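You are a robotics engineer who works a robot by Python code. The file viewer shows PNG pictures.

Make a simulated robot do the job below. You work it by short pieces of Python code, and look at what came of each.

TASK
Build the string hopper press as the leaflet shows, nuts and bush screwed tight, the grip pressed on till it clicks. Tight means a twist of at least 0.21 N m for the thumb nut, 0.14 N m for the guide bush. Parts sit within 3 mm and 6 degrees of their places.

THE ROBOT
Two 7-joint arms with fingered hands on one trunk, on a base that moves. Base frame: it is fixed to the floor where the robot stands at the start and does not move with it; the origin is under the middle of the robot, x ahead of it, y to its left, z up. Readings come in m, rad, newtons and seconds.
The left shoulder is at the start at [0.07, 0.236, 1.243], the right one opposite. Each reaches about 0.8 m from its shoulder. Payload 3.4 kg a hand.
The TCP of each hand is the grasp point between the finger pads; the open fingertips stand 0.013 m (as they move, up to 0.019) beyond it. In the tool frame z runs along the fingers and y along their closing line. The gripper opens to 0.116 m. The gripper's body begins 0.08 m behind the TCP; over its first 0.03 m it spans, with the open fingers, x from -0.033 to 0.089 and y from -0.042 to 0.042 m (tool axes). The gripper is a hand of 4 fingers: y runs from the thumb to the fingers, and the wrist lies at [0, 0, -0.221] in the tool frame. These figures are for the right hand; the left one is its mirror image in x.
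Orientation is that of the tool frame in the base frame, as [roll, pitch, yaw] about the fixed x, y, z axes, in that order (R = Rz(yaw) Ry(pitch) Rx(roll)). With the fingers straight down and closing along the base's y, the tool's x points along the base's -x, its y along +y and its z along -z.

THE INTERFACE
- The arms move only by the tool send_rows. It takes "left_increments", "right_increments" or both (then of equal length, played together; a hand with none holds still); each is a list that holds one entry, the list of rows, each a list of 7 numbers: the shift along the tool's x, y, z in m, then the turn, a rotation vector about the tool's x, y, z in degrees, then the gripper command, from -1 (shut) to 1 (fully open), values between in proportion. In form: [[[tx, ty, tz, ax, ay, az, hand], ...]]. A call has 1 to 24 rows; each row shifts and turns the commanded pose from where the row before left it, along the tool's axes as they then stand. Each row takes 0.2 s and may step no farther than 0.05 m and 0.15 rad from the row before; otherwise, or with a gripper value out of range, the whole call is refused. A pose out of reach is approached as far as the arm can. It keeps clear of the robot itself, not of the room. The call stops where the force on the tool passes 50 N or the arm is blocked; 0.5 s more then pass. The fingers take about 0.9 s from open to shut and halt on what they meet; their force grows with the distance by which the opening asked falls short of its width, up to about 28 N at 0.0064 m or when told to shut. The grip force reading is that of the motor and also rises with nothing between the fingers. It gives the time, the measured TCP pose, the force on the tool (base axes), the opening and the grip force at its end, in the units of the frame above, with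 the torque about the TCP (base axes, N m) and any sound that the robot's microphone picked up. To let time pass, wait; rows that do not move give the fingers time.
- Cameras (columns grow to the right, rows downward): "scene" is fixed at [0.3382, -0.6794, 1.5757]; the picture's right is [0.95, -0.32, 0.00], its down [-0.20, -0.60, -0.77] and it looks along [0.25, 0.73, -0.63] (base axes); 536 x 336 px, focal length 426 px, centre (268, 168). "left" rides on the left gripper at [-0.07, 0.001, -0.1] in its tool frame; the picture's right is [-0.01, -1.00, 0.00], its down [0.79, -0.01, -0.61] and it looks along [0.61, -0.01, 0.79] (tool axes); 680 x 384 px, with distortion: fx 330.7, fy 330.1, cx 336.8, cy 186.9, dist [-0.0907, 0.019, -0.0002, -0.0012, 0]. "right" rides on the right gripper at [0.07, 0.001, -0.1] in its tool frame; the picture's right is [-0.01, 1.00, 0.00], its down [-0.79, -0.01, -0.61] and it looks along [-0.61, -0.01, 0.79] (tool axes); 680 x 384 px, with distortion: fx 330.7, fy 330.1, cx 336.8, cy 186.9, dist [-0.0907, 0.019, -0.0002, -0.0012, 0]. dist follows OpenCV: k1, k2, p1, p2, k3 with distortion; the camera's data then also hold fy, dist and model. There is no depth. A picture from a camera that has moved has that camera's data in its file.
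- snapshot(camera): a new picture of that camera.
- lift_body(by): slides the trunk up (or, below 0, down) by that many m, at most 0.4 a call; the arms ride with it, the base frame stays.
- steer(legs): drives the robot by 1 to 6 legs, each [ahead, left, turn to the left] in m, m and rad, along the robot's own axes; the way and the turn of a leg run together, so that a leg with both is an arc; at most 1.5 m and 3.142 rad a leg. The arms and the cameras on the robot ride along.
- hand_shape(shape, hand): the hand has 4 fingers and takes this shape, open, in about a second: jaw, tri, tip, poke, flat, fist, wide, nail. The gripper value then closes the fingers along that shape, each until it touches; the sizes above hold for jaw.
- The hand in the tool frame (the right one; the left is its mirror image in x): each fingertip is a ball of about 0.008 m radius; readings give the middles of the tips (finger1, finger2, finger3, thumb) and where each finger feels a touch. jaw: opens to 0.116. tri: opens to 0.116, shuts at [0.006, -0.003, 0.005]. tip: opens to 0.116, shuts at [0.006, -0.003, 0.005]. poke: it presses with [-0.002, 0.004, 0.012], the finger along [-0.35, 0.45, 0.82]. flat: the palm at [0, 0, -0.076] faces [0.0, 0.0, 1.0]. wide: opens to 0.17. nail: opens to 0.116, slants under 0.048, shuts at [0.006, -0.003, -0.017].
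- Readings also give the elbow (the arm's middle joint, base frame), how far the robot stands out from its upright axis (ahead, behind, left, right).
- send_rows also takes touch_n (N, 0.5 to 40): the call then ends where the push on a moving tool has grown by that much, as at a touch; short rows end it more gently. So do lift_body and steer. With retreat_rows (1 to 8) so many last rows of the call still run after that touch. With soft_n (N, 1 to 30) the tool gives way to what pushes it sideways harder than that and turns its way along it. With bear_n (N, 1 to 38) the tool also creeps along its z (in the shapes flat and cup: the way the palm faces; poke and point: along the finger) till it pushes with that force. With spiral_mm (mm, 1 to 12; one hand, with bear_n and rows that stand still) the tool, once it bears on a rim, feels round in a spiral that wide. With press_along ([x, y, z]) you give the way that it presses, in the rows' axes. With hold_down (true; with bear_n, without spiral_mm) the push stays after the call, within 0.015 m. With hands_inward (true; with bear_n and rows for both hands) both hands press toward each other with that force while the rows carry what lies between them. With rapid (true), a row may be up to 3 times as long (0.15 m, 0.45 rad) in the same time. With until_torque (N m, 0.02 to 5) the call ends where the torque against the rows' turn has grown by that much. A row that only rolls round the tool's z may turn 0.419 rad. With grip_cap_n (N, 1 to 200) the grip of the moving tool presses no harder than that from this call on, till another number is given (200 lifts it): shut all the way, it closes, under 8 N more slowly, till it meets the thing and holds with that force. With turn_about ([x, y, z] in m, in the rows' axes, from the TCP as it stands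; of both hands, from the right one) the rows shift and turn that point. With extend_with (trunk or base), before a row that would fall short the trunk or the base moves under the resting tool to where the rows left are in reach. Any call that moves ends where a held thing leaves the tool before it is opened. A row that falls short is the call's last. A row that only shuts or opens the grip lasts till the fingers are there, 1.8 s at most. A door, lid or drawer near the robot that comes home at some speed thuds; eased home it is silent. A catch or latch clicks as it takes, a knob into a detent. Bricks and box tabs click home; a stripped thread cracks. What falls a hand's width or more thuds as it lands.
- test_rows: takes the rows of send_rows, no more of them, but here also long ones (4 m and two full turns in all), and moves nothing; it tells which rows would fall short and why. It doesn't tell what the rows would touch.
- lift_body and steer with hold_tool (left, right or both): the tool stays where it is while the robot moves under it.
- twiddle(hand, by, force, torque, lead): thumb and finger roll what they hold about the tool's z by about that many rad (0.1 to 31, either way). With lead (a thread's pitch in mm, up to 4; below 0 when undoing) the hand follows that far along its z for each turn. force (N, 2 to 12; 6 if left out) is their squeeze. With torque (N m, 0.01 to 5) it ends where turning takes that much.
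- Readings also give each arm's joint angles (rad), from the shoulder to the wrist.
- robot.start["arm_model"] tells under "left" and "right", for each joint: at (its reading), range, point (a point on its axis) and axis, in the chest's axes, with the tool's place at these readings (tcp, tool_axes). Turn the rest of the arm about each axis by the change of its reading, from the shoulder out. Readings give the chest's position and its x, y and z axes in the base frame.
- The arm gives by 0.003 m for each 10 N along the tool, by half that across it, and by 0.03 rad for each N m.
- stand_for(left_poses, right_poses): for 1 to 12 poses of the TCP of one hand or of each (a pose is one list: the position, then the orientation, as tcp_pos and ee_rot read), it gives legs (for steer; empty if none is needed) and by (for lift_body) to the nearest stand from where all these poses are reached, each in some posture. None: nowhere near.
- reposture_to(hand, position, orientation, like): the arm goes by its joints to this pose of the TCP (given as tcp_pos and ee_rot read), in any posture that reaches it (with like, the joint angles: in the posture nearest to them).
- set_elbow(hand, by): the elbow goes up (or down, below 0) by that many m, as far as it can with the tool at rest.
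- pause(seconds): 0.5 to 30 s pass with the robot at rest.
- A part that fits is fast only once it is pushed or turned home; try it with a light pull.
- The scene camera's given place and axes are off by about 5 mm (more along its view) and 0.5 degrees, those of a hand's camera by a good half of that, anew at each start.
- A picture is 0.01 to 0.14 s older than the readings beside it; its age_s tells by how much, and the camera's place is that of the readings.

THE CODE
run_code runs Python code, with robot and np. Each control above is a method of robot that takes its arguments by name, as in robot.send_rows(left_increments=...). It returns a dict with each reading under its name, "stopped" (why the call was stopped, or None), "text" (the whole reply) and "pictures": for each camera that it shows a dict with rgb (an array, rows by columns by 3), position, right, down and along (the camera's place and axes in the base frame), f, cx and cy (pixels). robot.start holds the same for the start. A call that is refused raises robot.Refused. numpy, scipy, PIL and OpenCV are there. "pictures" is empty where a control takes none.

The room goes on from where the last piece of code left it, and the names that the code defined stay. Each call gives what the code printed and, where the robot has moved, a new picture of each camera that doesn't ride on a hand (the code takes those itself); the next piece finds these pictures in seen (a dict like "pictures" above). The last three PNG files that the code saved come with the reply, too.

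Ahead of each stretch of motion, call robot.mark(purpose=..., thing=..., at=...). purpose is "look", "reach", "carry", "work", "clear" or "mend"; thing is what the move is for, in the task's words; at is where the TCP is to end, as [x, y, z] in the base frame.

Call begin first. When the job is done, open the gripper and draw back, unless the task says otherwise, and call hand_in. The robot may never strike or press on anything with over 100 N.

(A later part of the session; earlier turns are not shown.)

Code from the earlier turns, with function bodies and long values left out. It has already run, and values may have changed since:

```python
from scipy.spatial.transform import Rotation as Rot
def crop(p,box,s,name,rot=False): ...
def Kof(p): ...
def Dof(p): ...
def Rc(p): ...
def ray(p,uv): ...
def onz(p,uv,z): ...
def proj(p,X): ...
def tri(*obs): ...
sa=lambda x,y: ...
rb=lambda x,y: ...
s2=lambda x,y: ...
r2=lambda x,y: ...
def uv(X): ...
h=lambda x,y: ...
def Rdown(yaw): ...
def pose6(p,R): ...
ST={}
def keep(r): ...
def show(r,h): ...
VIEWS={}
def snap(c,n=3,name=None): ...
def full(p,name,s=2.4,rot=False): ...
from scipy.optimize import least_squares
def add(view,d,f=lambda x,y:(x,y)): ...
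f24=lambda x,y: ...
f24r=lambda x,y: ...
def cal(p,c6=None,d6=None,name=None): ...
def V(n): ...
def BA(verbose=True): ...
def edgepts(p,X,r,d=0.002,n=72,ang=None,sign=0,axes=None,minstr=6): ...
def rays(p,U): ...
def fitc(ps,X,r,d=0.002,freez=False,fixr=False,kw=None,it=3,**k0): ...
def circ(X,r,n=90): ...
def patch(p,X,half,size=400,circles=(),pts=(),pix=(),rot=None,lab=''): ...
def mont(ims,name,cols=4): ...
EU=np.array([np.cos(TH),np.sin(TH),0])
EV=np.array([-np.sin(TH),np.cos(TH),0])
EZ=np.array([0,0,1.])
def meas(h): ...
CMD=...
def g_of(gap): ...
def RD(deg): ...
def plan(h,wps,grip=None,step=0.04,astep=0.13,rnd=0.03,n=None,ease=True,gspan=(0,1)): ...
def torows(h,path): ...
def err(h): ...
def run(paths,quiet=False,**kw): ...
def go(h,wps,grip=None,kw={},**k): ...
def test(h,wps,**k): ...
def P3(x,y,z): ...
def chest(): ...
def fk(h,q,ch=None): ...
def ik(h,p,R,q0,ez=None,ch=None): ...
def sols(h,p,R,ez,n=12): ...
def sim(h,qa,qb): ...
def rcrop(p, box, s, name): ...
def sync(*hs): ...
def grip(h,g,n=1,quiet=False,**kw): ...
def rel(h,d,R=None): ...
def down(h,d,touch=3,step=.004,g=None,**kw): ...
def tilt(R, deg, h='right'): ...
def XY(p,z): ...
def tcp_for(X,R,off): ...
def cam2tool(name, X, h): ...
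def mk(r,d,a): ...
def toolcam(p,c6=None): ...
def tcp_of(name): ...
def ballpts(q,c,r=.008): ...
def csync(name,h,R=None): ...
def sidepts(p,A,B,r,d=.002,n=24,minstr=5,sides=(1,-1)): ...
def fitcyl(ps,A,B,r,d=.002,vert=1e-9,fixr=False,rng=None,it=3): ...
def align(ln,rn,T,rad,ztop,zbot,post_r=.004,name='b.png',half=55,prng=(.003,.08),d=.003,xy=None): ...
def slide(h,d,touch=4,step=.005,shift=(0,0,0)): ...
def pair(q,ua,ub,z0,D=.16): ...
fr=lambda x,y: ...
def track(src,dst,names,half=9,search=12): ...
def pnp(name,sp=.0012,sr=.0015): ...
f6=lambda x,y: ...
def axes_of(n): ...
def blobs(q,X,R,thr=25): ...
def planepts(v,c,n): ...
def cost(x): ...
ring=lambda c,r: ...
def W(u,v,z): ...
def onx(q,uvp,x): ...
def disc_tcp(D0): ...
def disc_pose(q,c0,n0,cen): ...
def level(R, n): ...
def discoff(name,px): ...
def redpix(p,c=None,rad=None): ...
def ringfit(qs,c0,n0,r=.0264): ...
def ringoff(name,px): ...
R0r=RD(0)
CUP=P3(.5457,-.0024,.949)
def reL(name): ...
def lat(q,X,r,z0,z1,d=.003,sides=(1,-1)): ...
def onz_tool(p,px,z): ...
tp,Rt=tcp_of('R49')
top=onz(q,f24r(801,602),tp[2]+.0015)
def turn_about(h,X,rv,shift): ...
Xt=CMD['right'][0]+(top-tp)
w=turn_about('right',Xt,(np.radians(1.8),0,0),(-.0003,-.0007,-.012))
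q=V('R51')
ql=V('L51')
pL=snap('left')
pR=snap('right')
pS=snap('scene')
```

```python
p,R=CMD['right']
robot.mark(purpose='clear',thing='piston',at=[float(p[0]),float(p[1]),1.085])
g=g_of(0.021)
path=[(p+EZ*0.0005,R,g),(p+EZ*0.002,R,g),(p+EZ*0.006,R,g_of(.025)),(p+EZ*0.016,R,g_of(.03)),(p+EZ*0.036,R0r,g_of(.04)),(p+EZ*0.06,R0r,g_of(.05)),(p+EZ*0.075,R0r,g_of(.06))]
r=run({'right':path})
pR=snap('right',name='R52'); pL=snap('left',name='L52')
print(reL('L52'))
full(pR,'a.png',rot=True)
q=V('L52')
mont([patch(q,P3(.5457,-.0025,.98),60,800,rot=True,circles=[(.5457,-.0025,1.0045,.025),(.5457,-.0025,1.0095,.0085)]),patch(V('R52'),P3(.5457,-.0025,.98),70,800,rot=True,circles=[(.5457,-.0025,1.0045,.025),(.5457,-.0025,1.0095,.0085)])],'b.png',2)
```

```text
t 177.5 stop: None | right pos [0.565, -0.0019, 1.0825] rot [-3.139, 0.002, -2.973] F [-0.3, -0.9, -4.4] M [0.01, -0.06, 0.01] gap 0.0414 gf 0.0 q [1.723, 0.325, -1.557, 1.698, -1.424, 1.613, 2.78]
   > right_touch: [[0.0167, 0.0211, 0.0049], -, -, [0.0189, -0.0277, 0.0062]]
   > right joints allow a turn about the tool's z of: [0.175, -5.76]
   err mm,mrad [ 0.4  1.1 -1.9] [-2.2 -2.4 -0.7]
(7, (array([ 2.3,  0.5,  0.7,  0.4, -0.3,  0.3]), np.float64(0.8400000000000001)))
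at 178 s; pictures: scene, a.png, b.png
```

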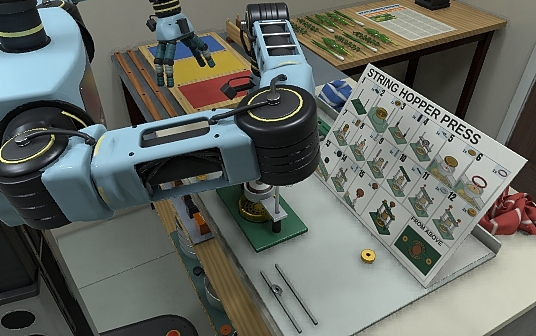

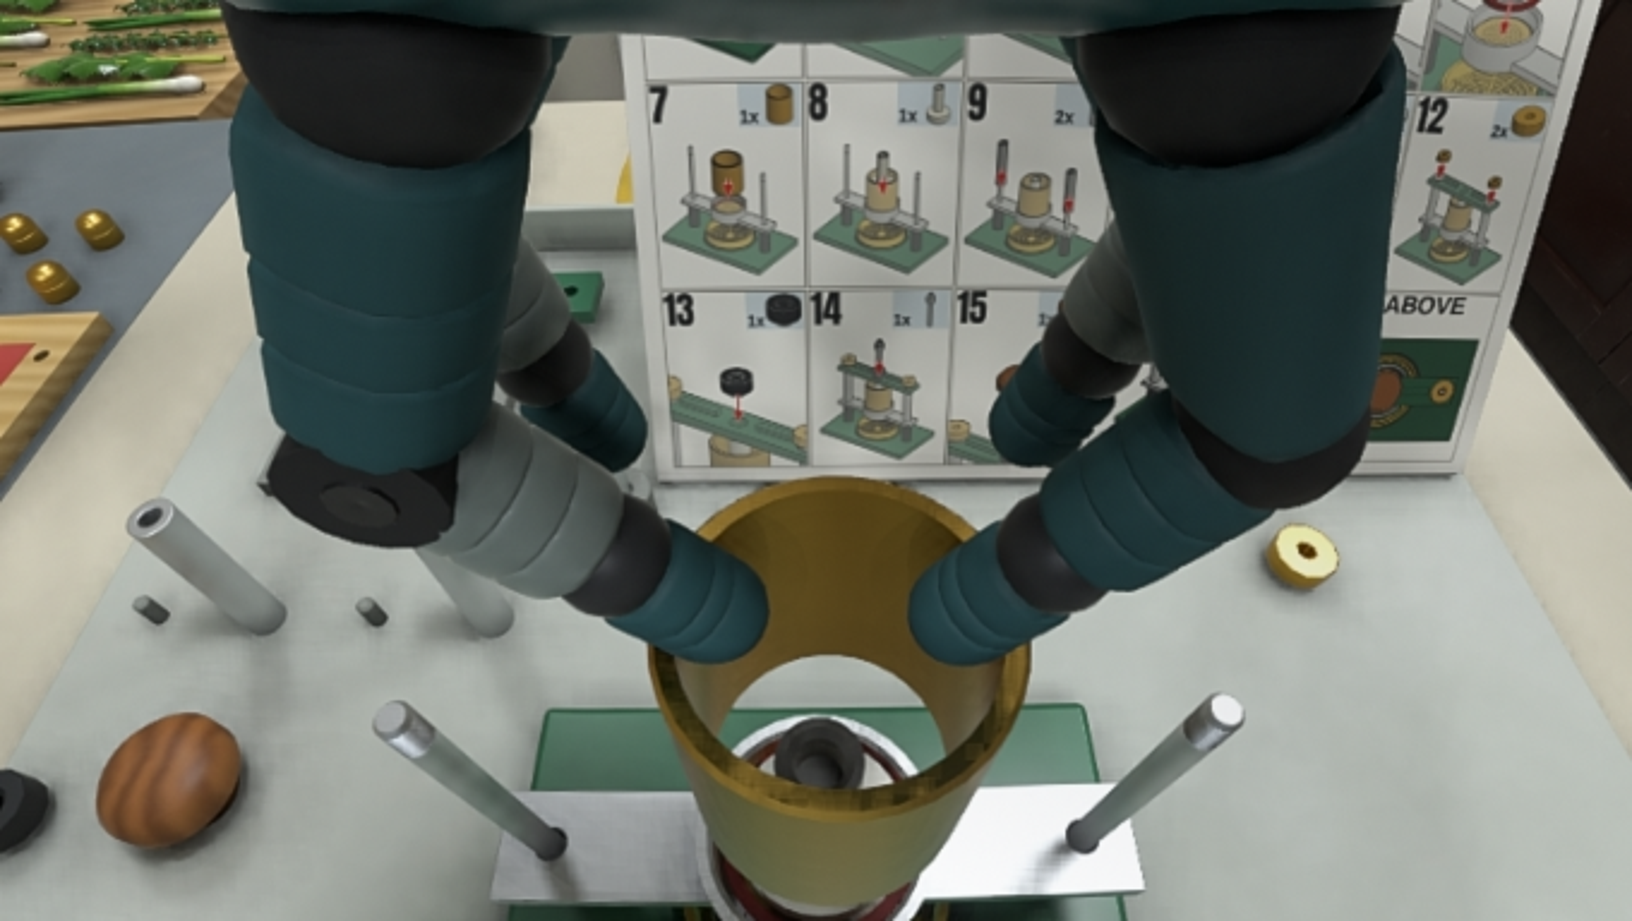

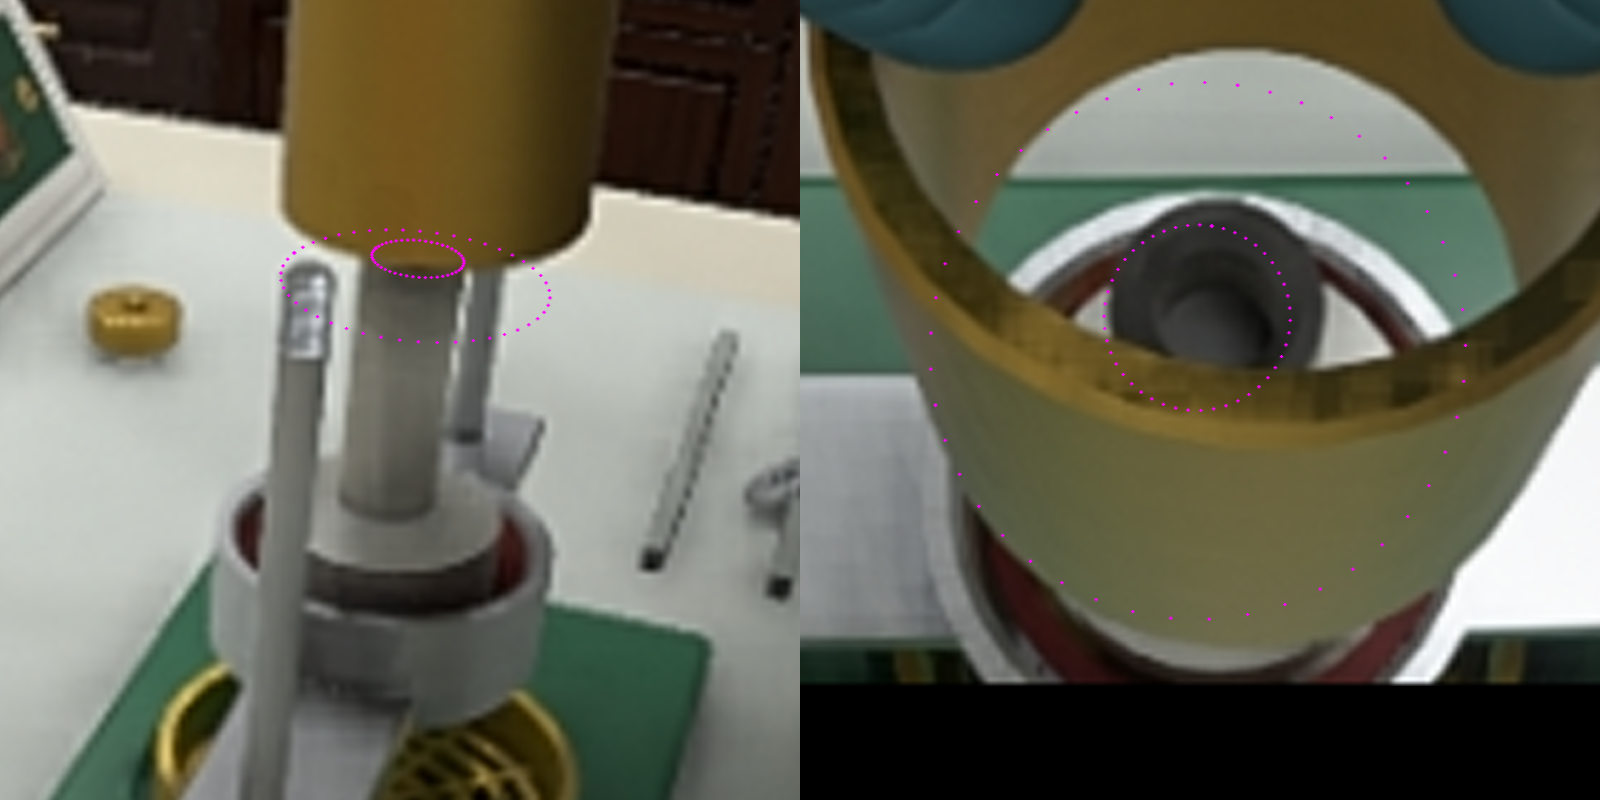

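```python
print(ST['right_fingertips'],ST['right_touch'])
qL=V('L52'); qR=V('R52')
full(VIEWS['L52'],'a.png',rot=True)
mont([patch(qL,P3(.5457,-.0025,1.01),75,900,rot=True),patch(qR,P3(.5457,-.0025,1.05),110,900,rot=True)],'b.png',2)
for k in ['CUP','RB','BR','BAR_R','PIS','HB']:
    if k in globals(): print(k,globals()[k])
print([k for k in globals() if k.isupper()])
```

```text
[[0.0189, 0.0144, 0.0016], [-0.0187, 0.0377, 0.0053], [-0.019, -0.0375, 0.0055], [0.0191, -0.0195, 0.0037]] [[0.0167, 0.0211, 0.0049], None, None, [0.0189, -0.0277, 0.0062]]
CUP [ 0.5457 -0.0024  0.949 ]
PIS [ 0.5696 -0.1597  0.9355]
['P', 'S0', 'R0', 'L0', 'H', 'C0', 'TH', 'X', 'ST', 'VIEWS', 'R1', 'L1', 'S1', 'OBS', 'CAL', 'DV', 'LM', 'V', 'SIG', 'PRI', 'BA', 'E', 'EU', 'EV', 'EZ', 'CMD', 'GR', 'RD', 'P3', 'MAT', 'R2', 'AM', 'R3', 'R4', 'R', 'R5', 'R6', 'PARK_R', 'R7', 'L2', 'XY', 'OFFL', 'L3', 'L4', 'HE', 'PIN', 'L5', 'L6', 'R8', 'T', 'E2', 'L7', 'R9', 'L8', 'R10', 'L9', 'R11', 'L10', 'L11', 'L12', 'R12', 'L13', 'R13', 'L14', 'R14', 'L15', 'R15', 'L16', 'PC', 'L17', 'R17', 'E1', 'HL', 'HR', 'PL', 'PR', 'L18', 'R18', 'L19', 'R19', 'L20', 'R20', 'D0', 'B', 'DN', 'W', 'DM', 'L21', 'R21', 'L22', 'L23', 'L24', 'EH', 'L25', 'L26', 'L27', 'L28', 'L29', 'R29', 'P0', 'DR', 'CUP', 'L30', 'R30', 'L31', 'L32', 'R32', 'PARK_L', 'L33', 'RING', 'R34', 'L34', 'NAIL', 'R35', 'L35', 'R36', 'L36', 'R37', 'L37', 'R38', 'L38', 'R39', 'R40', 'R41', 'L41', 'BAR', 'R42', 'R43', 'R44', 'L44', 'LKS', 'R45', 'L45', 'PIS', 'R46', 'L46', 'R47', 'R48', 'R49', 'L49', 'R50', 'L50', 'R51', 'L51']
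at 178 s; pictures: a.png, b.png
```

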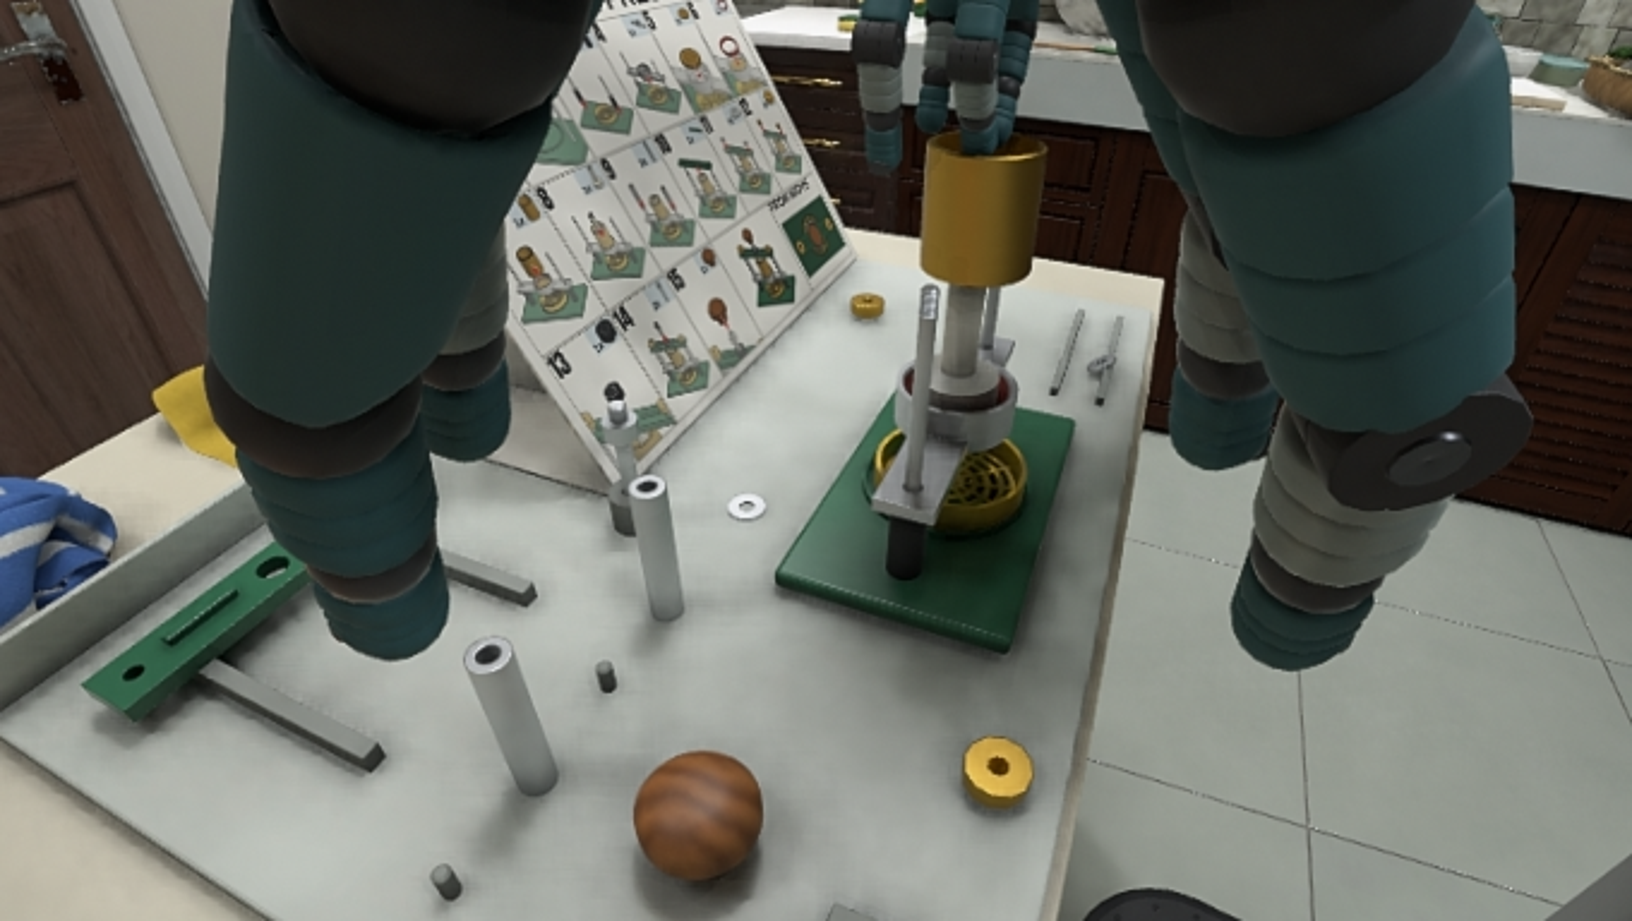

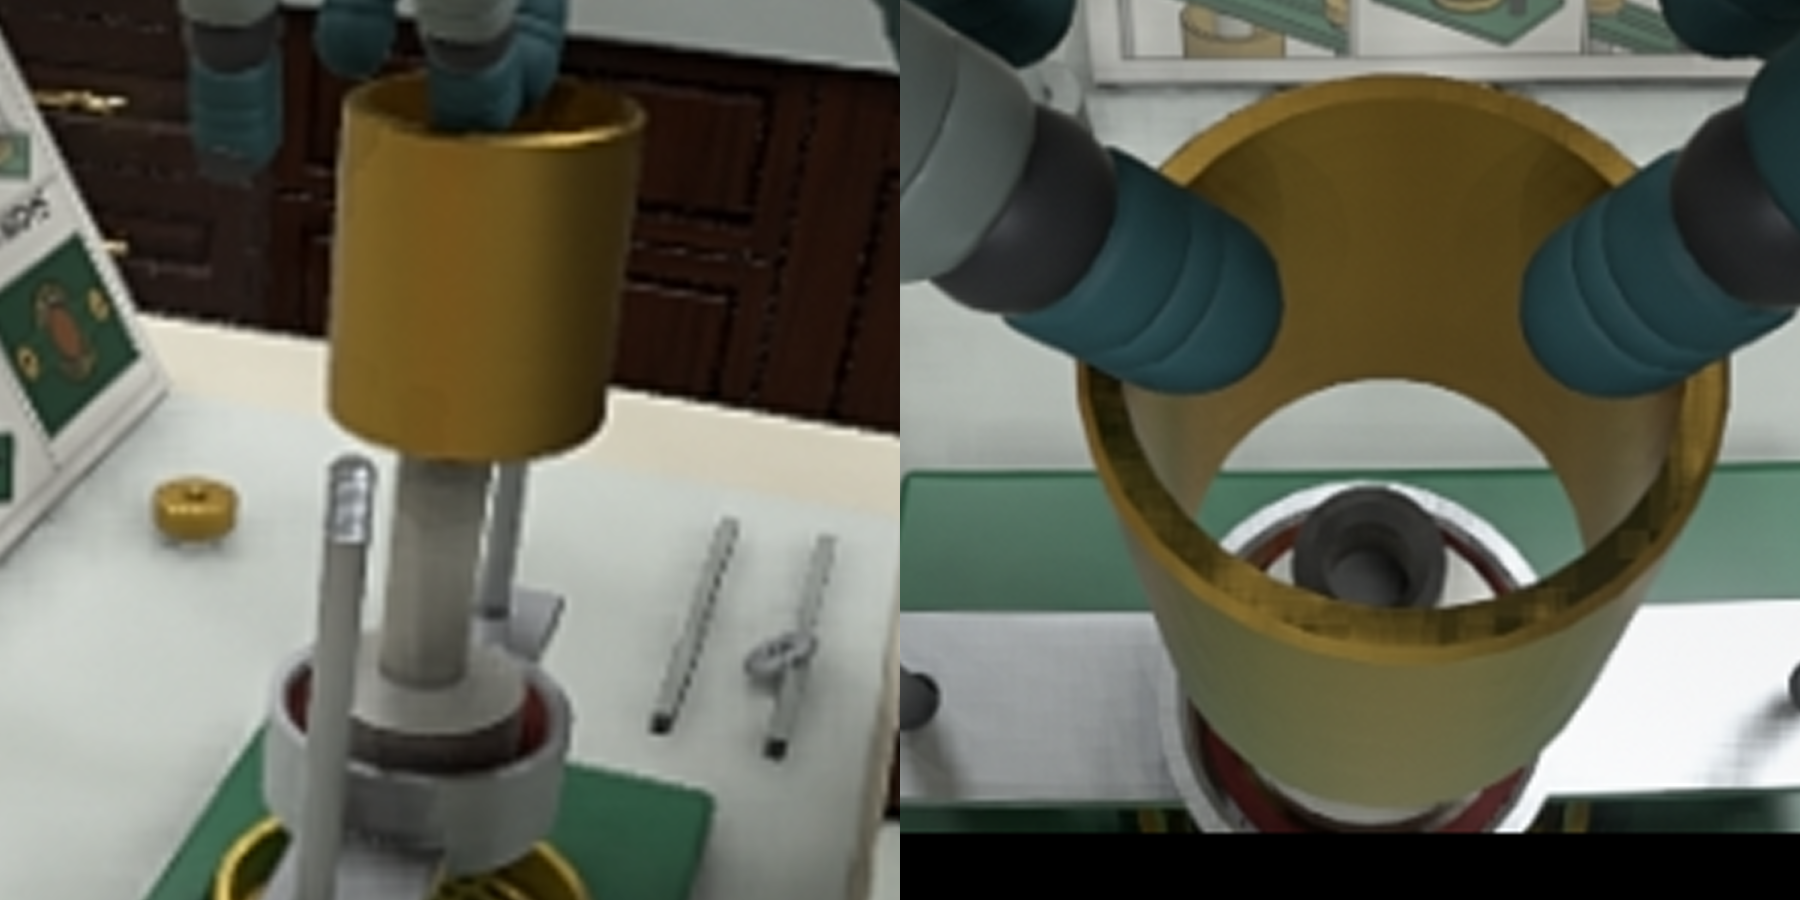

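```python
qL=V('L52'); qR=V('R52')
TLp=P3(.5321,.0768,1.0396); TRp=P3(.5586,-.0809,1.040)
for nm,q in (('L',qL),('R',qR)):
    print(nm,'postL',lat(q,TLp,.004,.95,1.02),'postR',lat(q,TRp,.004,.95,1.02) if nm=='R' else '')
# barrel in left view
cy,E,e=fitcyl([qL,qR],P3(.543,-.003,1.016),P3(.545,-.003,1.072),.025,d=.004,rng=[(0,1),(0.0,.95)])
print('barrel',cy,e)
st,E2,e2=fitcyl([qL],P3(.5457,-.0025,.957),P3(.5457,-.0025,.99),.0085,d=.003)
print('stem',st,e2)
for z0,z1 in((1.016,1.03),(1.055,1.072)): print('L barrel',z0,lat(qL,CUP,.025,z0,z1,d=.005),'R',lat(qR,CUP,.025,z0,z1,d=.004))
for z0,z1 in((.957,.972),(.975,.99)): print('L stem',z0,lat(qL,CUP,.0085,z0,z1,d=.003))
print('L cup',lat(qL,CUP,.0305,.93,.946,d=.003))
print('L head',lat(qL,CUP,.021,.945,.951,d=.003))
x,Ec,e=fitc(qR,P3(.547,-.003,1.010),.0085,d=.003,ang=(-90,110)); print('stem top R',x,e)
mont([patch(qL,P3(.5457,-.0025,1.01),75,900,rot=True,pix=np.vstack([E[0][:,:2],E2[0][:,:2]])),patch(qR,P3(.5457,-.0025,1.05),110,900,rot=True,pix=np.vstack([E[1][:,:2],Ec[0]]))],'b.png',2)
```

```text
L postL (np.float64(0.37), np.float64(3.84), array([ 0.92,  0.4 , -0.  ])) postR 
R postL (np.float64(-0.28), np.float64(3.91), array([-0.92,  0.39,  0.  ])) postR (np.float64(-0.2), np.float64(3.86), array([ 0.72,  0.69, -0.  ]))
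barrel (array([ 0.5493, -0.004 ,  1.016 ]), array([ 0.55  , -0.0008,  1.072 ]), np.float64(0.0233933666498243)) 0.34615954085900713
stem (array([ 0.545 , -0.0001,  0.957 ]), array([ 0.5474, -0.0038,  0.99  ]), np.float64(0.009390874246494704)) 0.11364284925352772
L barrel 1.016 (np.float64(-1.51), np.float64(27.81), array([ 0.94,  0.35, -0.  ])) R (np.float64(-1.53), np.float64(22.51), array([-0.2 ,  0.98,  0.  ]))
L barrel 1.055 (np.float64(-0.7), np.float64(28.28), array([ 0.94,  0.35, -0.  ])) R (np.float64(0.3), np.float64(22.67), array([-0.2 ,  0.98,  0.  ]))
L stem 0.957 (np.float64(0.38), np.float64(9.52), array([ 0.94,  0.35, -0.  ]))
L stem 0.975 (np.float64(0.83), np.float64(9.43), array([ 0.94,  0.35, -0.  ]))
L cup (np.float64(0.22), np.float64(32.48), array([ 0.94,  0.35, -0.  ]))
L head (np.float64(1.28), np.float64(22.39), array([ 0.94,  0.35, -0.  ]))
stem top R [ 0.5468 -0.0041  1.01    0.01  ] 0.10106716651174932
at 178 s; pictures: b.png
```

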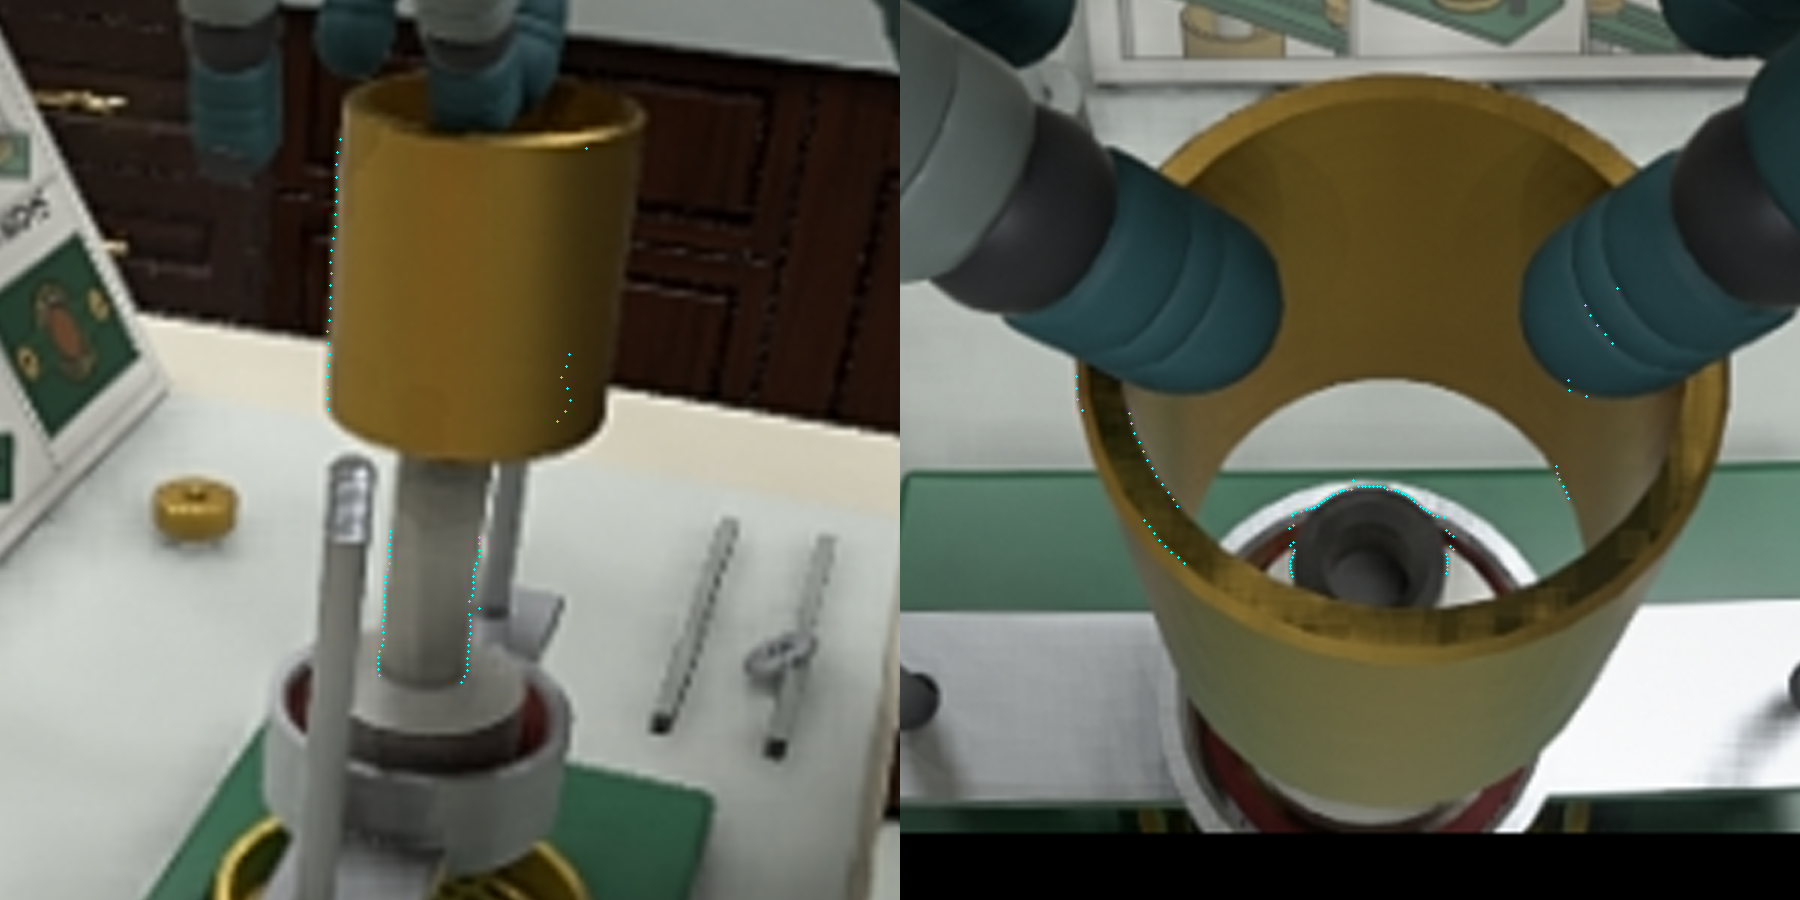

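```python
for z0,z1 in((1.018,1.03),(1.035,1.05),(1.055,1.072)): print('L barrel',z0,lat(qL,CUP,.028,z0,z1,d=.004),'R',lat(qR,CUP,.028,z0,z1,d=.003))
cy,E,e=fitcyl([qL,qR],P3(.5445,-.004,1.016),P3(.545,-.002,1.072),.028,d=.002,rng=[(0.05,1),(0.1,.95)])
print('barrel',cy,e, 'tilt deg',np.degrees((cy[1]-cy[0])[:2]@np.c_[EU[:2],EV[:2]]/.056))
xt,Et,e=fitc(qR,P3(.545,-.002,1.078),.028,d=.002,freez=True,fixr=True); print('top outer',xt,e)
xb,Eb,e=fitc(qR,P3(.545,-.004,1.012),.0245,d=.003,ang=(-70,90),freez=False); print('bottom inner (z fixed)',xb,e)
x,Ec,e=fitc(qR,P3(.5468,-.004,1.010),.0095,d=.0015,ang=(-90,110)); print('stem top R',x,e)
xl,El,e=fitc(qL,P3(.545,-.004,1.012),.028,d=.003,ang=(30,190),freez=True,fixr=True); print('L bottom outer',xl,e)
for z0,z1 in((.957,.972),(.975,.99)): print('L stem',z0,lat(qL,CUP,.0095,z0,z1,d=.002))
xh,Eh,e=fitc(qL,P3(.546,-.003,.953),.0225,d=.002,freez=True,fixr=False); print('L head top',xh,e)
mont([patch(qL,P3(.5457,-.0025,1.01),75,900,rot=True,pix=np.vstack([E[0][:,:2],El[0],Eh[0]])),patch(qR,P3(.5457,-.0025,1.05),110,900,rot=True,pix=np.vstack([E[1][:,:2],Ec[0],Et[0],Eb[0]]))],'b.png',2)
for n in ['R47','R48','R49','R50','R51']: print(n,tcp_of(n)[0])
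```

```text
L barrel 1.018 (np.float64(-1.67), np.float64(27.97), array([ 0.94,  0.35, -0.  ])) R (np.float64(0.04), np.float64(23.95), array([-0.2 ,  0.98,  0.  ]))
numpy/_core/fromnumeric.py:3860: RuntimeWarning: Mean of empty slice.
  return _methods._mean(a, axis=axis, dtype=dtype,
numpy/_core/_methods.py:144: RuntimeWarning: invalid value encountered in scalar divide
  ret = ret.dtype.type(ret / rcount)
L barrel 1.035 (np.float64(-1.21), np.float64(28.35), array([ 0.94,  0.35, -0.  ])) R (np.float64(nan), np.float64(nan), array([-0.2 ,  0.98,  0.  ]))
L barrel 1.055 (np.float64(-0.7), np.float64(28.28), array([ 0.94,  0.35, -0.  ])) R (np.float64(-1.47), np.float64(24.49), array([-0.2 ,  0.98,  0.  ]))
barrel (array([ 0.5456, -0.0075,  1.016 ]), array([ 0.5471, -0.0072,  1.072 ]), np.float64(0.028548324247153044)) 0.13906241438859354 tilt deg [1.5802 0.0435]
top outer [ 0.5456 -0.0029  1.0774  0.028 ] 1.2785311701129876
bottom inner (z fixed) [ 0.5463 -0.0064  1.012   0.0251] 0.08062174134569175
stem top R [ 0.5468 -0.0042  1.01    0.01  ] 0.09684757374061165
L bottom outer [ 0.5471 -0.0075  1.0109  0.028 ] 0.353668610864331
L stem 0.957 (np.float64(0.38), np.float64(9.52), array([ 0.94,  0.35, -0.  ]))
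L stem 0.975 (np.float64(0.83), np.float64(9.43), array([ 0.94,  0.35, -0.  ]))
L head top [ 0.5471 -0.0057  0.953   0.0228] 0.19803616520866202
R47 [ 0.5874 -0.1568  0.9357]
R48 [ 0.5891 -0.1567  0.9337]
R49 [ 0.5652 -0.0027  1.0964]
R50 [ 0.5648 -0.004   1.0793]
R51 [ 0.565  -0.0026  1.0097]
at 178 s; pictures: b.png
```

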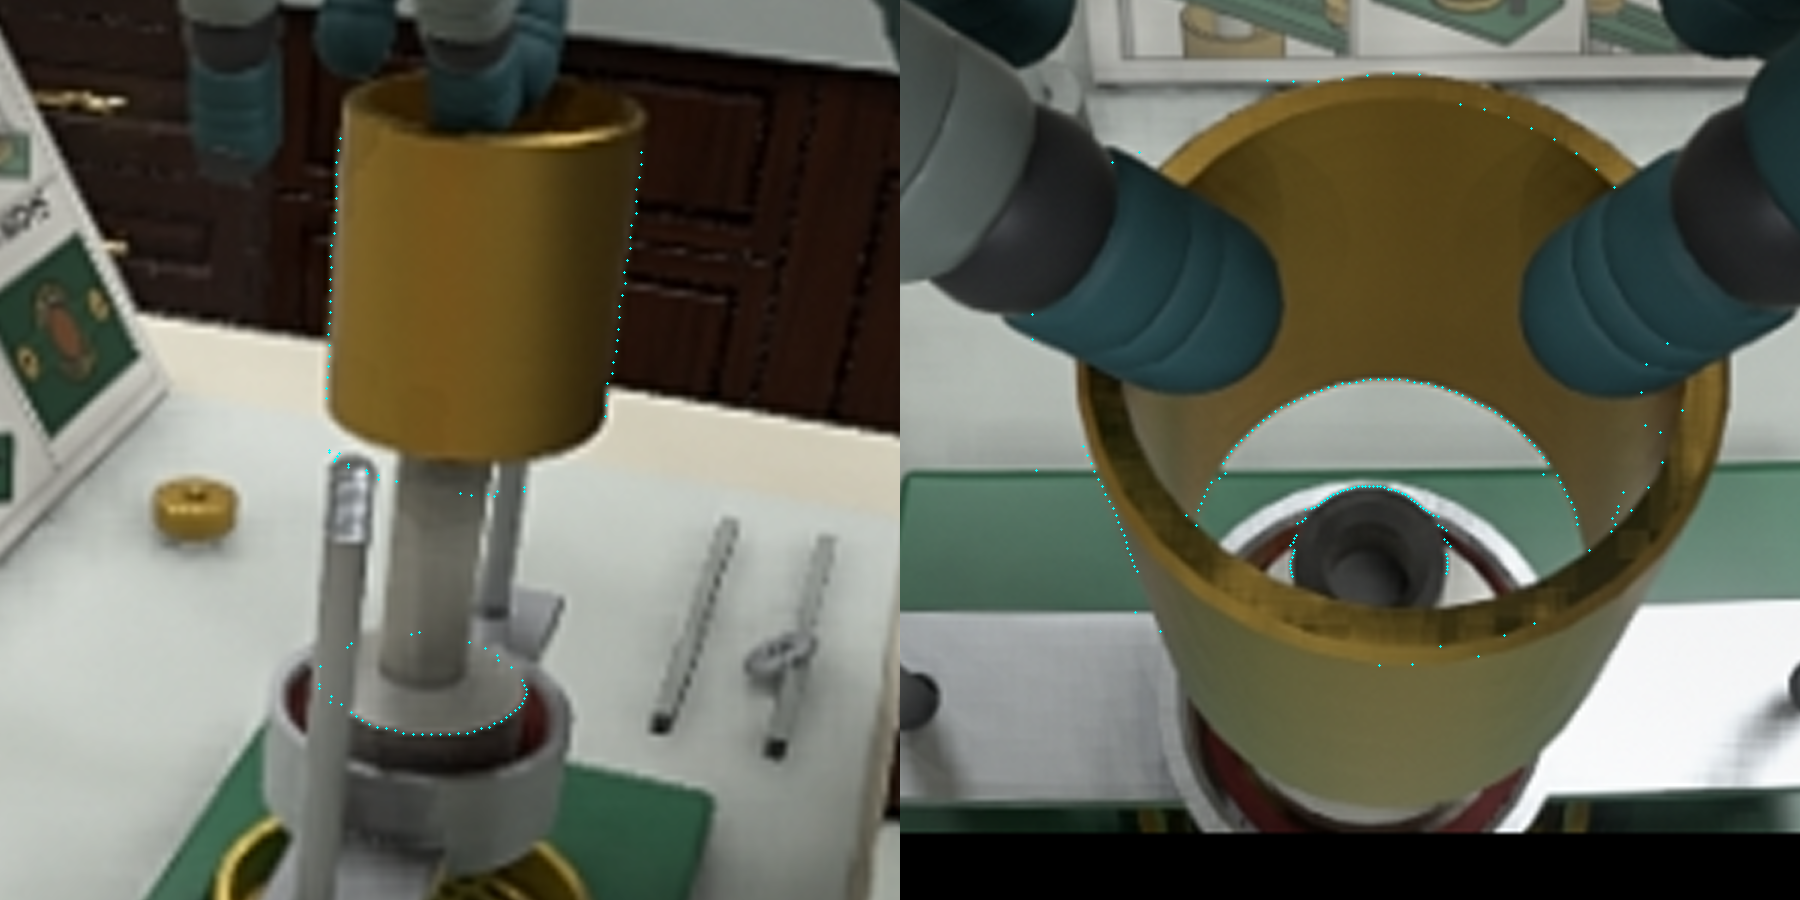

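```python
def axes_n(n):
    ex=np.array([1.,0,0])-n*n[0]; ex/=np.linalg.norm(ex); return ex,np.cross(n,ex)
def circ_res(q,U,c,n,r):
    D=rays(q,U); t=((c-q['position'])@n)/(D@n); Q=q['position']+D*t[:,None]
    w=Q-c; rr=np.linalg.norm(w,axis=1); on=c+w*(r/rr)[:,None]
    tang=np.cross(n,w/rr[:,None]); a=proj(q,on); b=proj(q,on+tang*1e-4); tt=(b-a); tt/=np.linalg.norm(tt,axis=1)[:,None]
    e=U-a; return e[:,0]*tt[:,1]-e[:,1]*tt[:,0]
def side_res(q,e,a,b,r):
    D=rays(q,e[:,:2]); N=np.cross(b-a,D); N/=np.linalg.norm(N,axis=1)[:,None]
    return (N@(q['position']-a)-e[:,2]*r)/(np.linalg.norm(a-q['position'])/q['f'])
def fitbarrel(qL,qR,x,ds=(.003,.0015,.001)):
    def un(y): 
        n=np.array([y[3],y[4],1.]); n/=np.linalg.norm(n); return y[:3],n,y[5],y[6],y[7]
    for d in ds:
        c,n,Lb,ro,ri=un(x); ax=axes_n(n); t=c+n*Lb
        e1=sidepts(qL,c+n*.003,t-n*.004,ro,d); e2=sidepts(qR,c+n*.012,t-n*.012,ro,d)
        e3=edgepts(qL,c,ro,d,ang=(50,170),axes=ax,n=30); e4=edgepts(qR,c,ri,d,ang=(-55,75),axes=ax,n=40)
        e5=np.vstack([edgepts(qR,t,ro,d*.7,ang=(-15,35),axes=ax,n=20),edgepts(qR,t,ro,d*.7,ang=(100,120),axes=ax,n=8),edgepts(qR,t,ro,d*.7,ang=(260,280),axes=ax,n=8)])
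        def res(y):
            c,n,Lb,ro,ri=un(y); t=c+n*Lb
            return np.concatenate([side_res(qL,e1,c,t,ro),side_res(qR,e2,c,t,ro),circ_res(qL,e3,c,n,ro-.0005),circ_res(qR,e4,c,n,ri),circ_res(qR,e5,t-n*.0005,n,ro),[(ro-.028)*500]])
        s=least_squares(res,x,x_scale=.001,loss='cauchy',f_scale=.4); x=s.x
    return x,np.vstack([e1[:,:2],e3]),np.vstack([e2[:,:2],e4,e5]),np.median(np.abs(s.fun))
x,eL,eR,e=fitbarrel(qL,qR,np.array([.5445,-.006,1.018,.02,.03,.064,.028,.024]))
print(x,e,'tilt u,v deg',np.degrees(x[3:5]@np.c_[EU[:2],EV[:2]]))
mont([patch(qL,P3(.5457,-.0025,1.01),75,900,rot=True,pix=eL),patch(qR,P3(.5457,-.0025,1.05),110,900,rot=True,pix=eR)],'b.png',2)
BX=x
```

```text
[ 0.5452 -0.0067  1.0173  0.0389 -0.0078  0.063   0.0283  0.0243] 0.20110045713813318 tilt u,v deg [ 2.1202 -0.8169]
at 178 s; pictures: b.png
```

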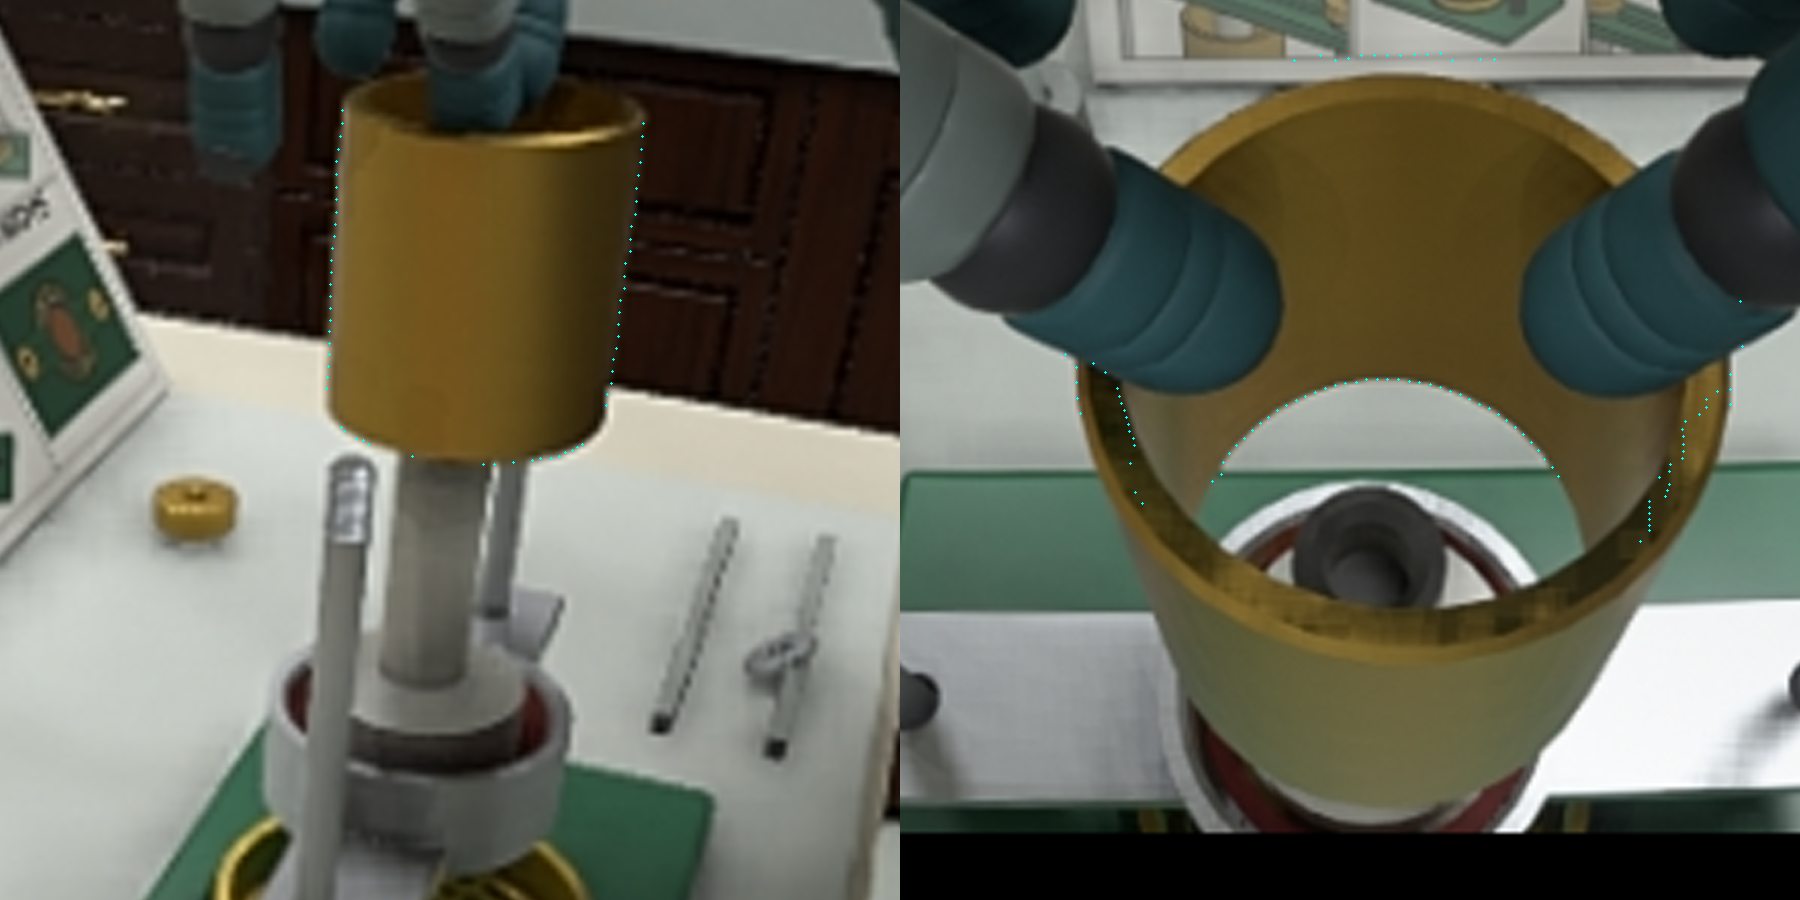

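```python
def unpatch(q,X,half,size,pts,rot=True):
    c=proj(q,np.array(X)[:3])[0]; s=size/(2*half); g=-s if rot else s
    return (np.array(pts,float)-size/2)/g+c
top=unpatch(qR,P3(.5457,-.0025,1.05),110,900,np.array([(1410,74),(1330,82),(1250,112),(1190,160),(1490,82),(1570,118),(1620,160),(1077,390),(1729,390),(1400,663),(1250,621),(1560,621)])-[900,0])
sid=unpatch(qR,P3(.5457,-.0025,1.05),110,900,np.array([(1120,530),(1160,630),(1680,540),(1620,650)])-[900,0])
def res(y):
    n=np.array([y[3],y[4],1.]); n/=np.linalg.norm(n); return circ_res(qR,top,y[:3],n,.0283)
s=least_squares(res,[.546,-.004,1.078,0,0],x_scale=.001); print(s.x,s.fun.round(1))
c,n=BX[:3],np.r_[BX[3:5],1.]; ax=axes_n(n/np.linalg.norm(n))
e1=sidepts(qL,c+n*.003,c+n*.056,.0283,.001); e3=edgepts(qL,c,.028,.001,ang=(50,170),axes=ax,n=30); e4=edgepts(qR,c,.0243,.001,ang=(-70,85),axes=ax,n=40)
def res(y):
    c=y[:3]; n=np.array([y[3],y[4],1.]); n/=np.linalg.norm(n); t=c+n*y[5]; ro,ri=y[6:8]
    return np.concatenate([side_res(qL,e1,c,t,ro),circ_res(qL,e3,c,n,ro-.0005),circ_res(qR,e4,c,n,ri),circ_res(qR,top,t,n,ro)*2])
s=least_squares(res,BX,x_scale=.001,loss='cauchy',f_scale=.5); x=s.x
print(x,np.median(np.abs(s.fun)),s.fun[-12:].round(1),'tilt u,v deg',np.degrees(x[3:5]@np.c_[EU[:2],EV[:2]]))
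BX=x
n=np.r_[x[3:5],1.]; n/=np.linalg.norm(n); print('top',x[:3]+n*x[5])
# piston from both views
e2=sidepts(qL,XY(CUP,.957),XY(CUP,.99),.0095,.002); eh=Eh[0]; es=edgepts(qR,P3(.5468,-.0042,1.01),.0098,.001,ang=(-90,110))
def res2(y):
    c=y[:3]; return np.concatenate([side_res(qL,e2,XY(c,.95),c,y[3]),circ_res(qR,es,c,EZ,y[3]),circ_res(qL,eh,XY(c,y[4]),EZ,y[5])])
s=least_squares(res2,[.5468,-.004,1.01,.0096,.953,.0228],x_scale=.001,loss='cauchy',f_scale=.5); print('piston',s.x,np.median(np.abs(s.fun))); PX=s.x
```

```text
[ 0.5476 -0.0071  1.0756  0.0189  0.0357] [-0.7 -0.6 -0.1  1.9 -1.2  0.1  1.7 -1.1 -0.7 -0.7  0.9  0.5]
[ 0.5452 -0.0067  1.0173  0.039  -0.0101  0.0593  0.0284  0.0243] 0.10374561071429406 [ 0.   1.2  3.3  7.8 -1.9 -0.1  3.  -0.3 -0.1 -2.1  0.4  2. ] tilt u,v deg [ 2.1076 -0.9462]
top [ 0.5475 -0.0073  1.0766]
piston [ 0.5467 -0.0042  1.0107  0.0099  0.9539  0.0228] 0.14486502174870722
at 178 s; pictures: none, as the robot has not moved
```

```python
csync('R52','right',R0r)
c=BX[:3].copy(); tgt=P3(.5464,-.0037,.9595)
rv=EV*np.radians(-2.0)
p1,R1_=turn_about('right',c,rv,XY(tgt,c[2]-.012)-c)
p2=p1+EZ*(tgt[2]-(c[2]-.012))
print(CMD['right'][0],p1,p2)
robot.mark(purpose='mend',thing='barrel',at=[float(v) for v in p2-EZ*.015])
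r=go('right',[(p1,R1_),(p2,R1_)],step=.01,rnd=.004,kw=dict(touch_n=4))
snap('right',name='R53'); snap('left',name='L53'); print(reL('L53'))
qL=V('L53'); qR=V('R53')
for z0,z1 in((.962,.975),(.98,.995),(1.0,1.015)): print('L barrel',z0,lat(qL,XY(tgt,1),.0283,z0,z1,d=.003))
print('L cup',lat(qL,XY(tgt,1),.0325,.93,.946,d=.003))
mont([patch(qL,P3(.5457,-.0025,.97),55,900,rot=True),patch(qR,P3(.5457,-.0025,.995),110,900,rot=True)],'b.png',2)
```

```text
[ 0.5658 -0.0023  1.0809] [0.5648 0.0004 1.0696] [0.5648 0.0004 1.0237]
t 181.2 stop: None | right pos [0.5654, -0.0002, 1.0265] rot [-3.141, 0.037, -2.97] F [0.0, -1.1, -2.6] M [0.01, -0.08, 0.0] gap 0.0409 gf 0.0 q [1.642, 0.33, -1.639, 1.747, -1.548, 1.503, 2.817]
   > right_touch: [[0.018, 0.0197, 0.0054], -, -, [0.0197, -0.0282, 0.0082]]
   > right joints allow a turn about the tool's z of: [0.175, -5.76]
   err mm,mrad [ 0.6 -0.6  2.8] [-0.2 -2.2  2.3]
(7, (array([ 2.4,  0.5,  0.5,  0.3, -0.3,  0.3]), np.float64(0.8)))
L barrel 0.962 (np.float64(1.33), np.float64(28.16), array([ 0.94,  0.35, -0.  ]))
L barrel 0.98 (np.float64(0.97), np.float64(28.19), array([ 0.94,  0.35, -0.  ]))
L barrel 1.0 (np.float64(0.65), np.float64(28.0), array([ 0.94,  0.35, -0.  ]))
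L cup (np.float64(-0.22), np.float64(34.06), array([ 0.94,  0.35, -0.  ]))
at 182 s; pictures: scene, b.png
```

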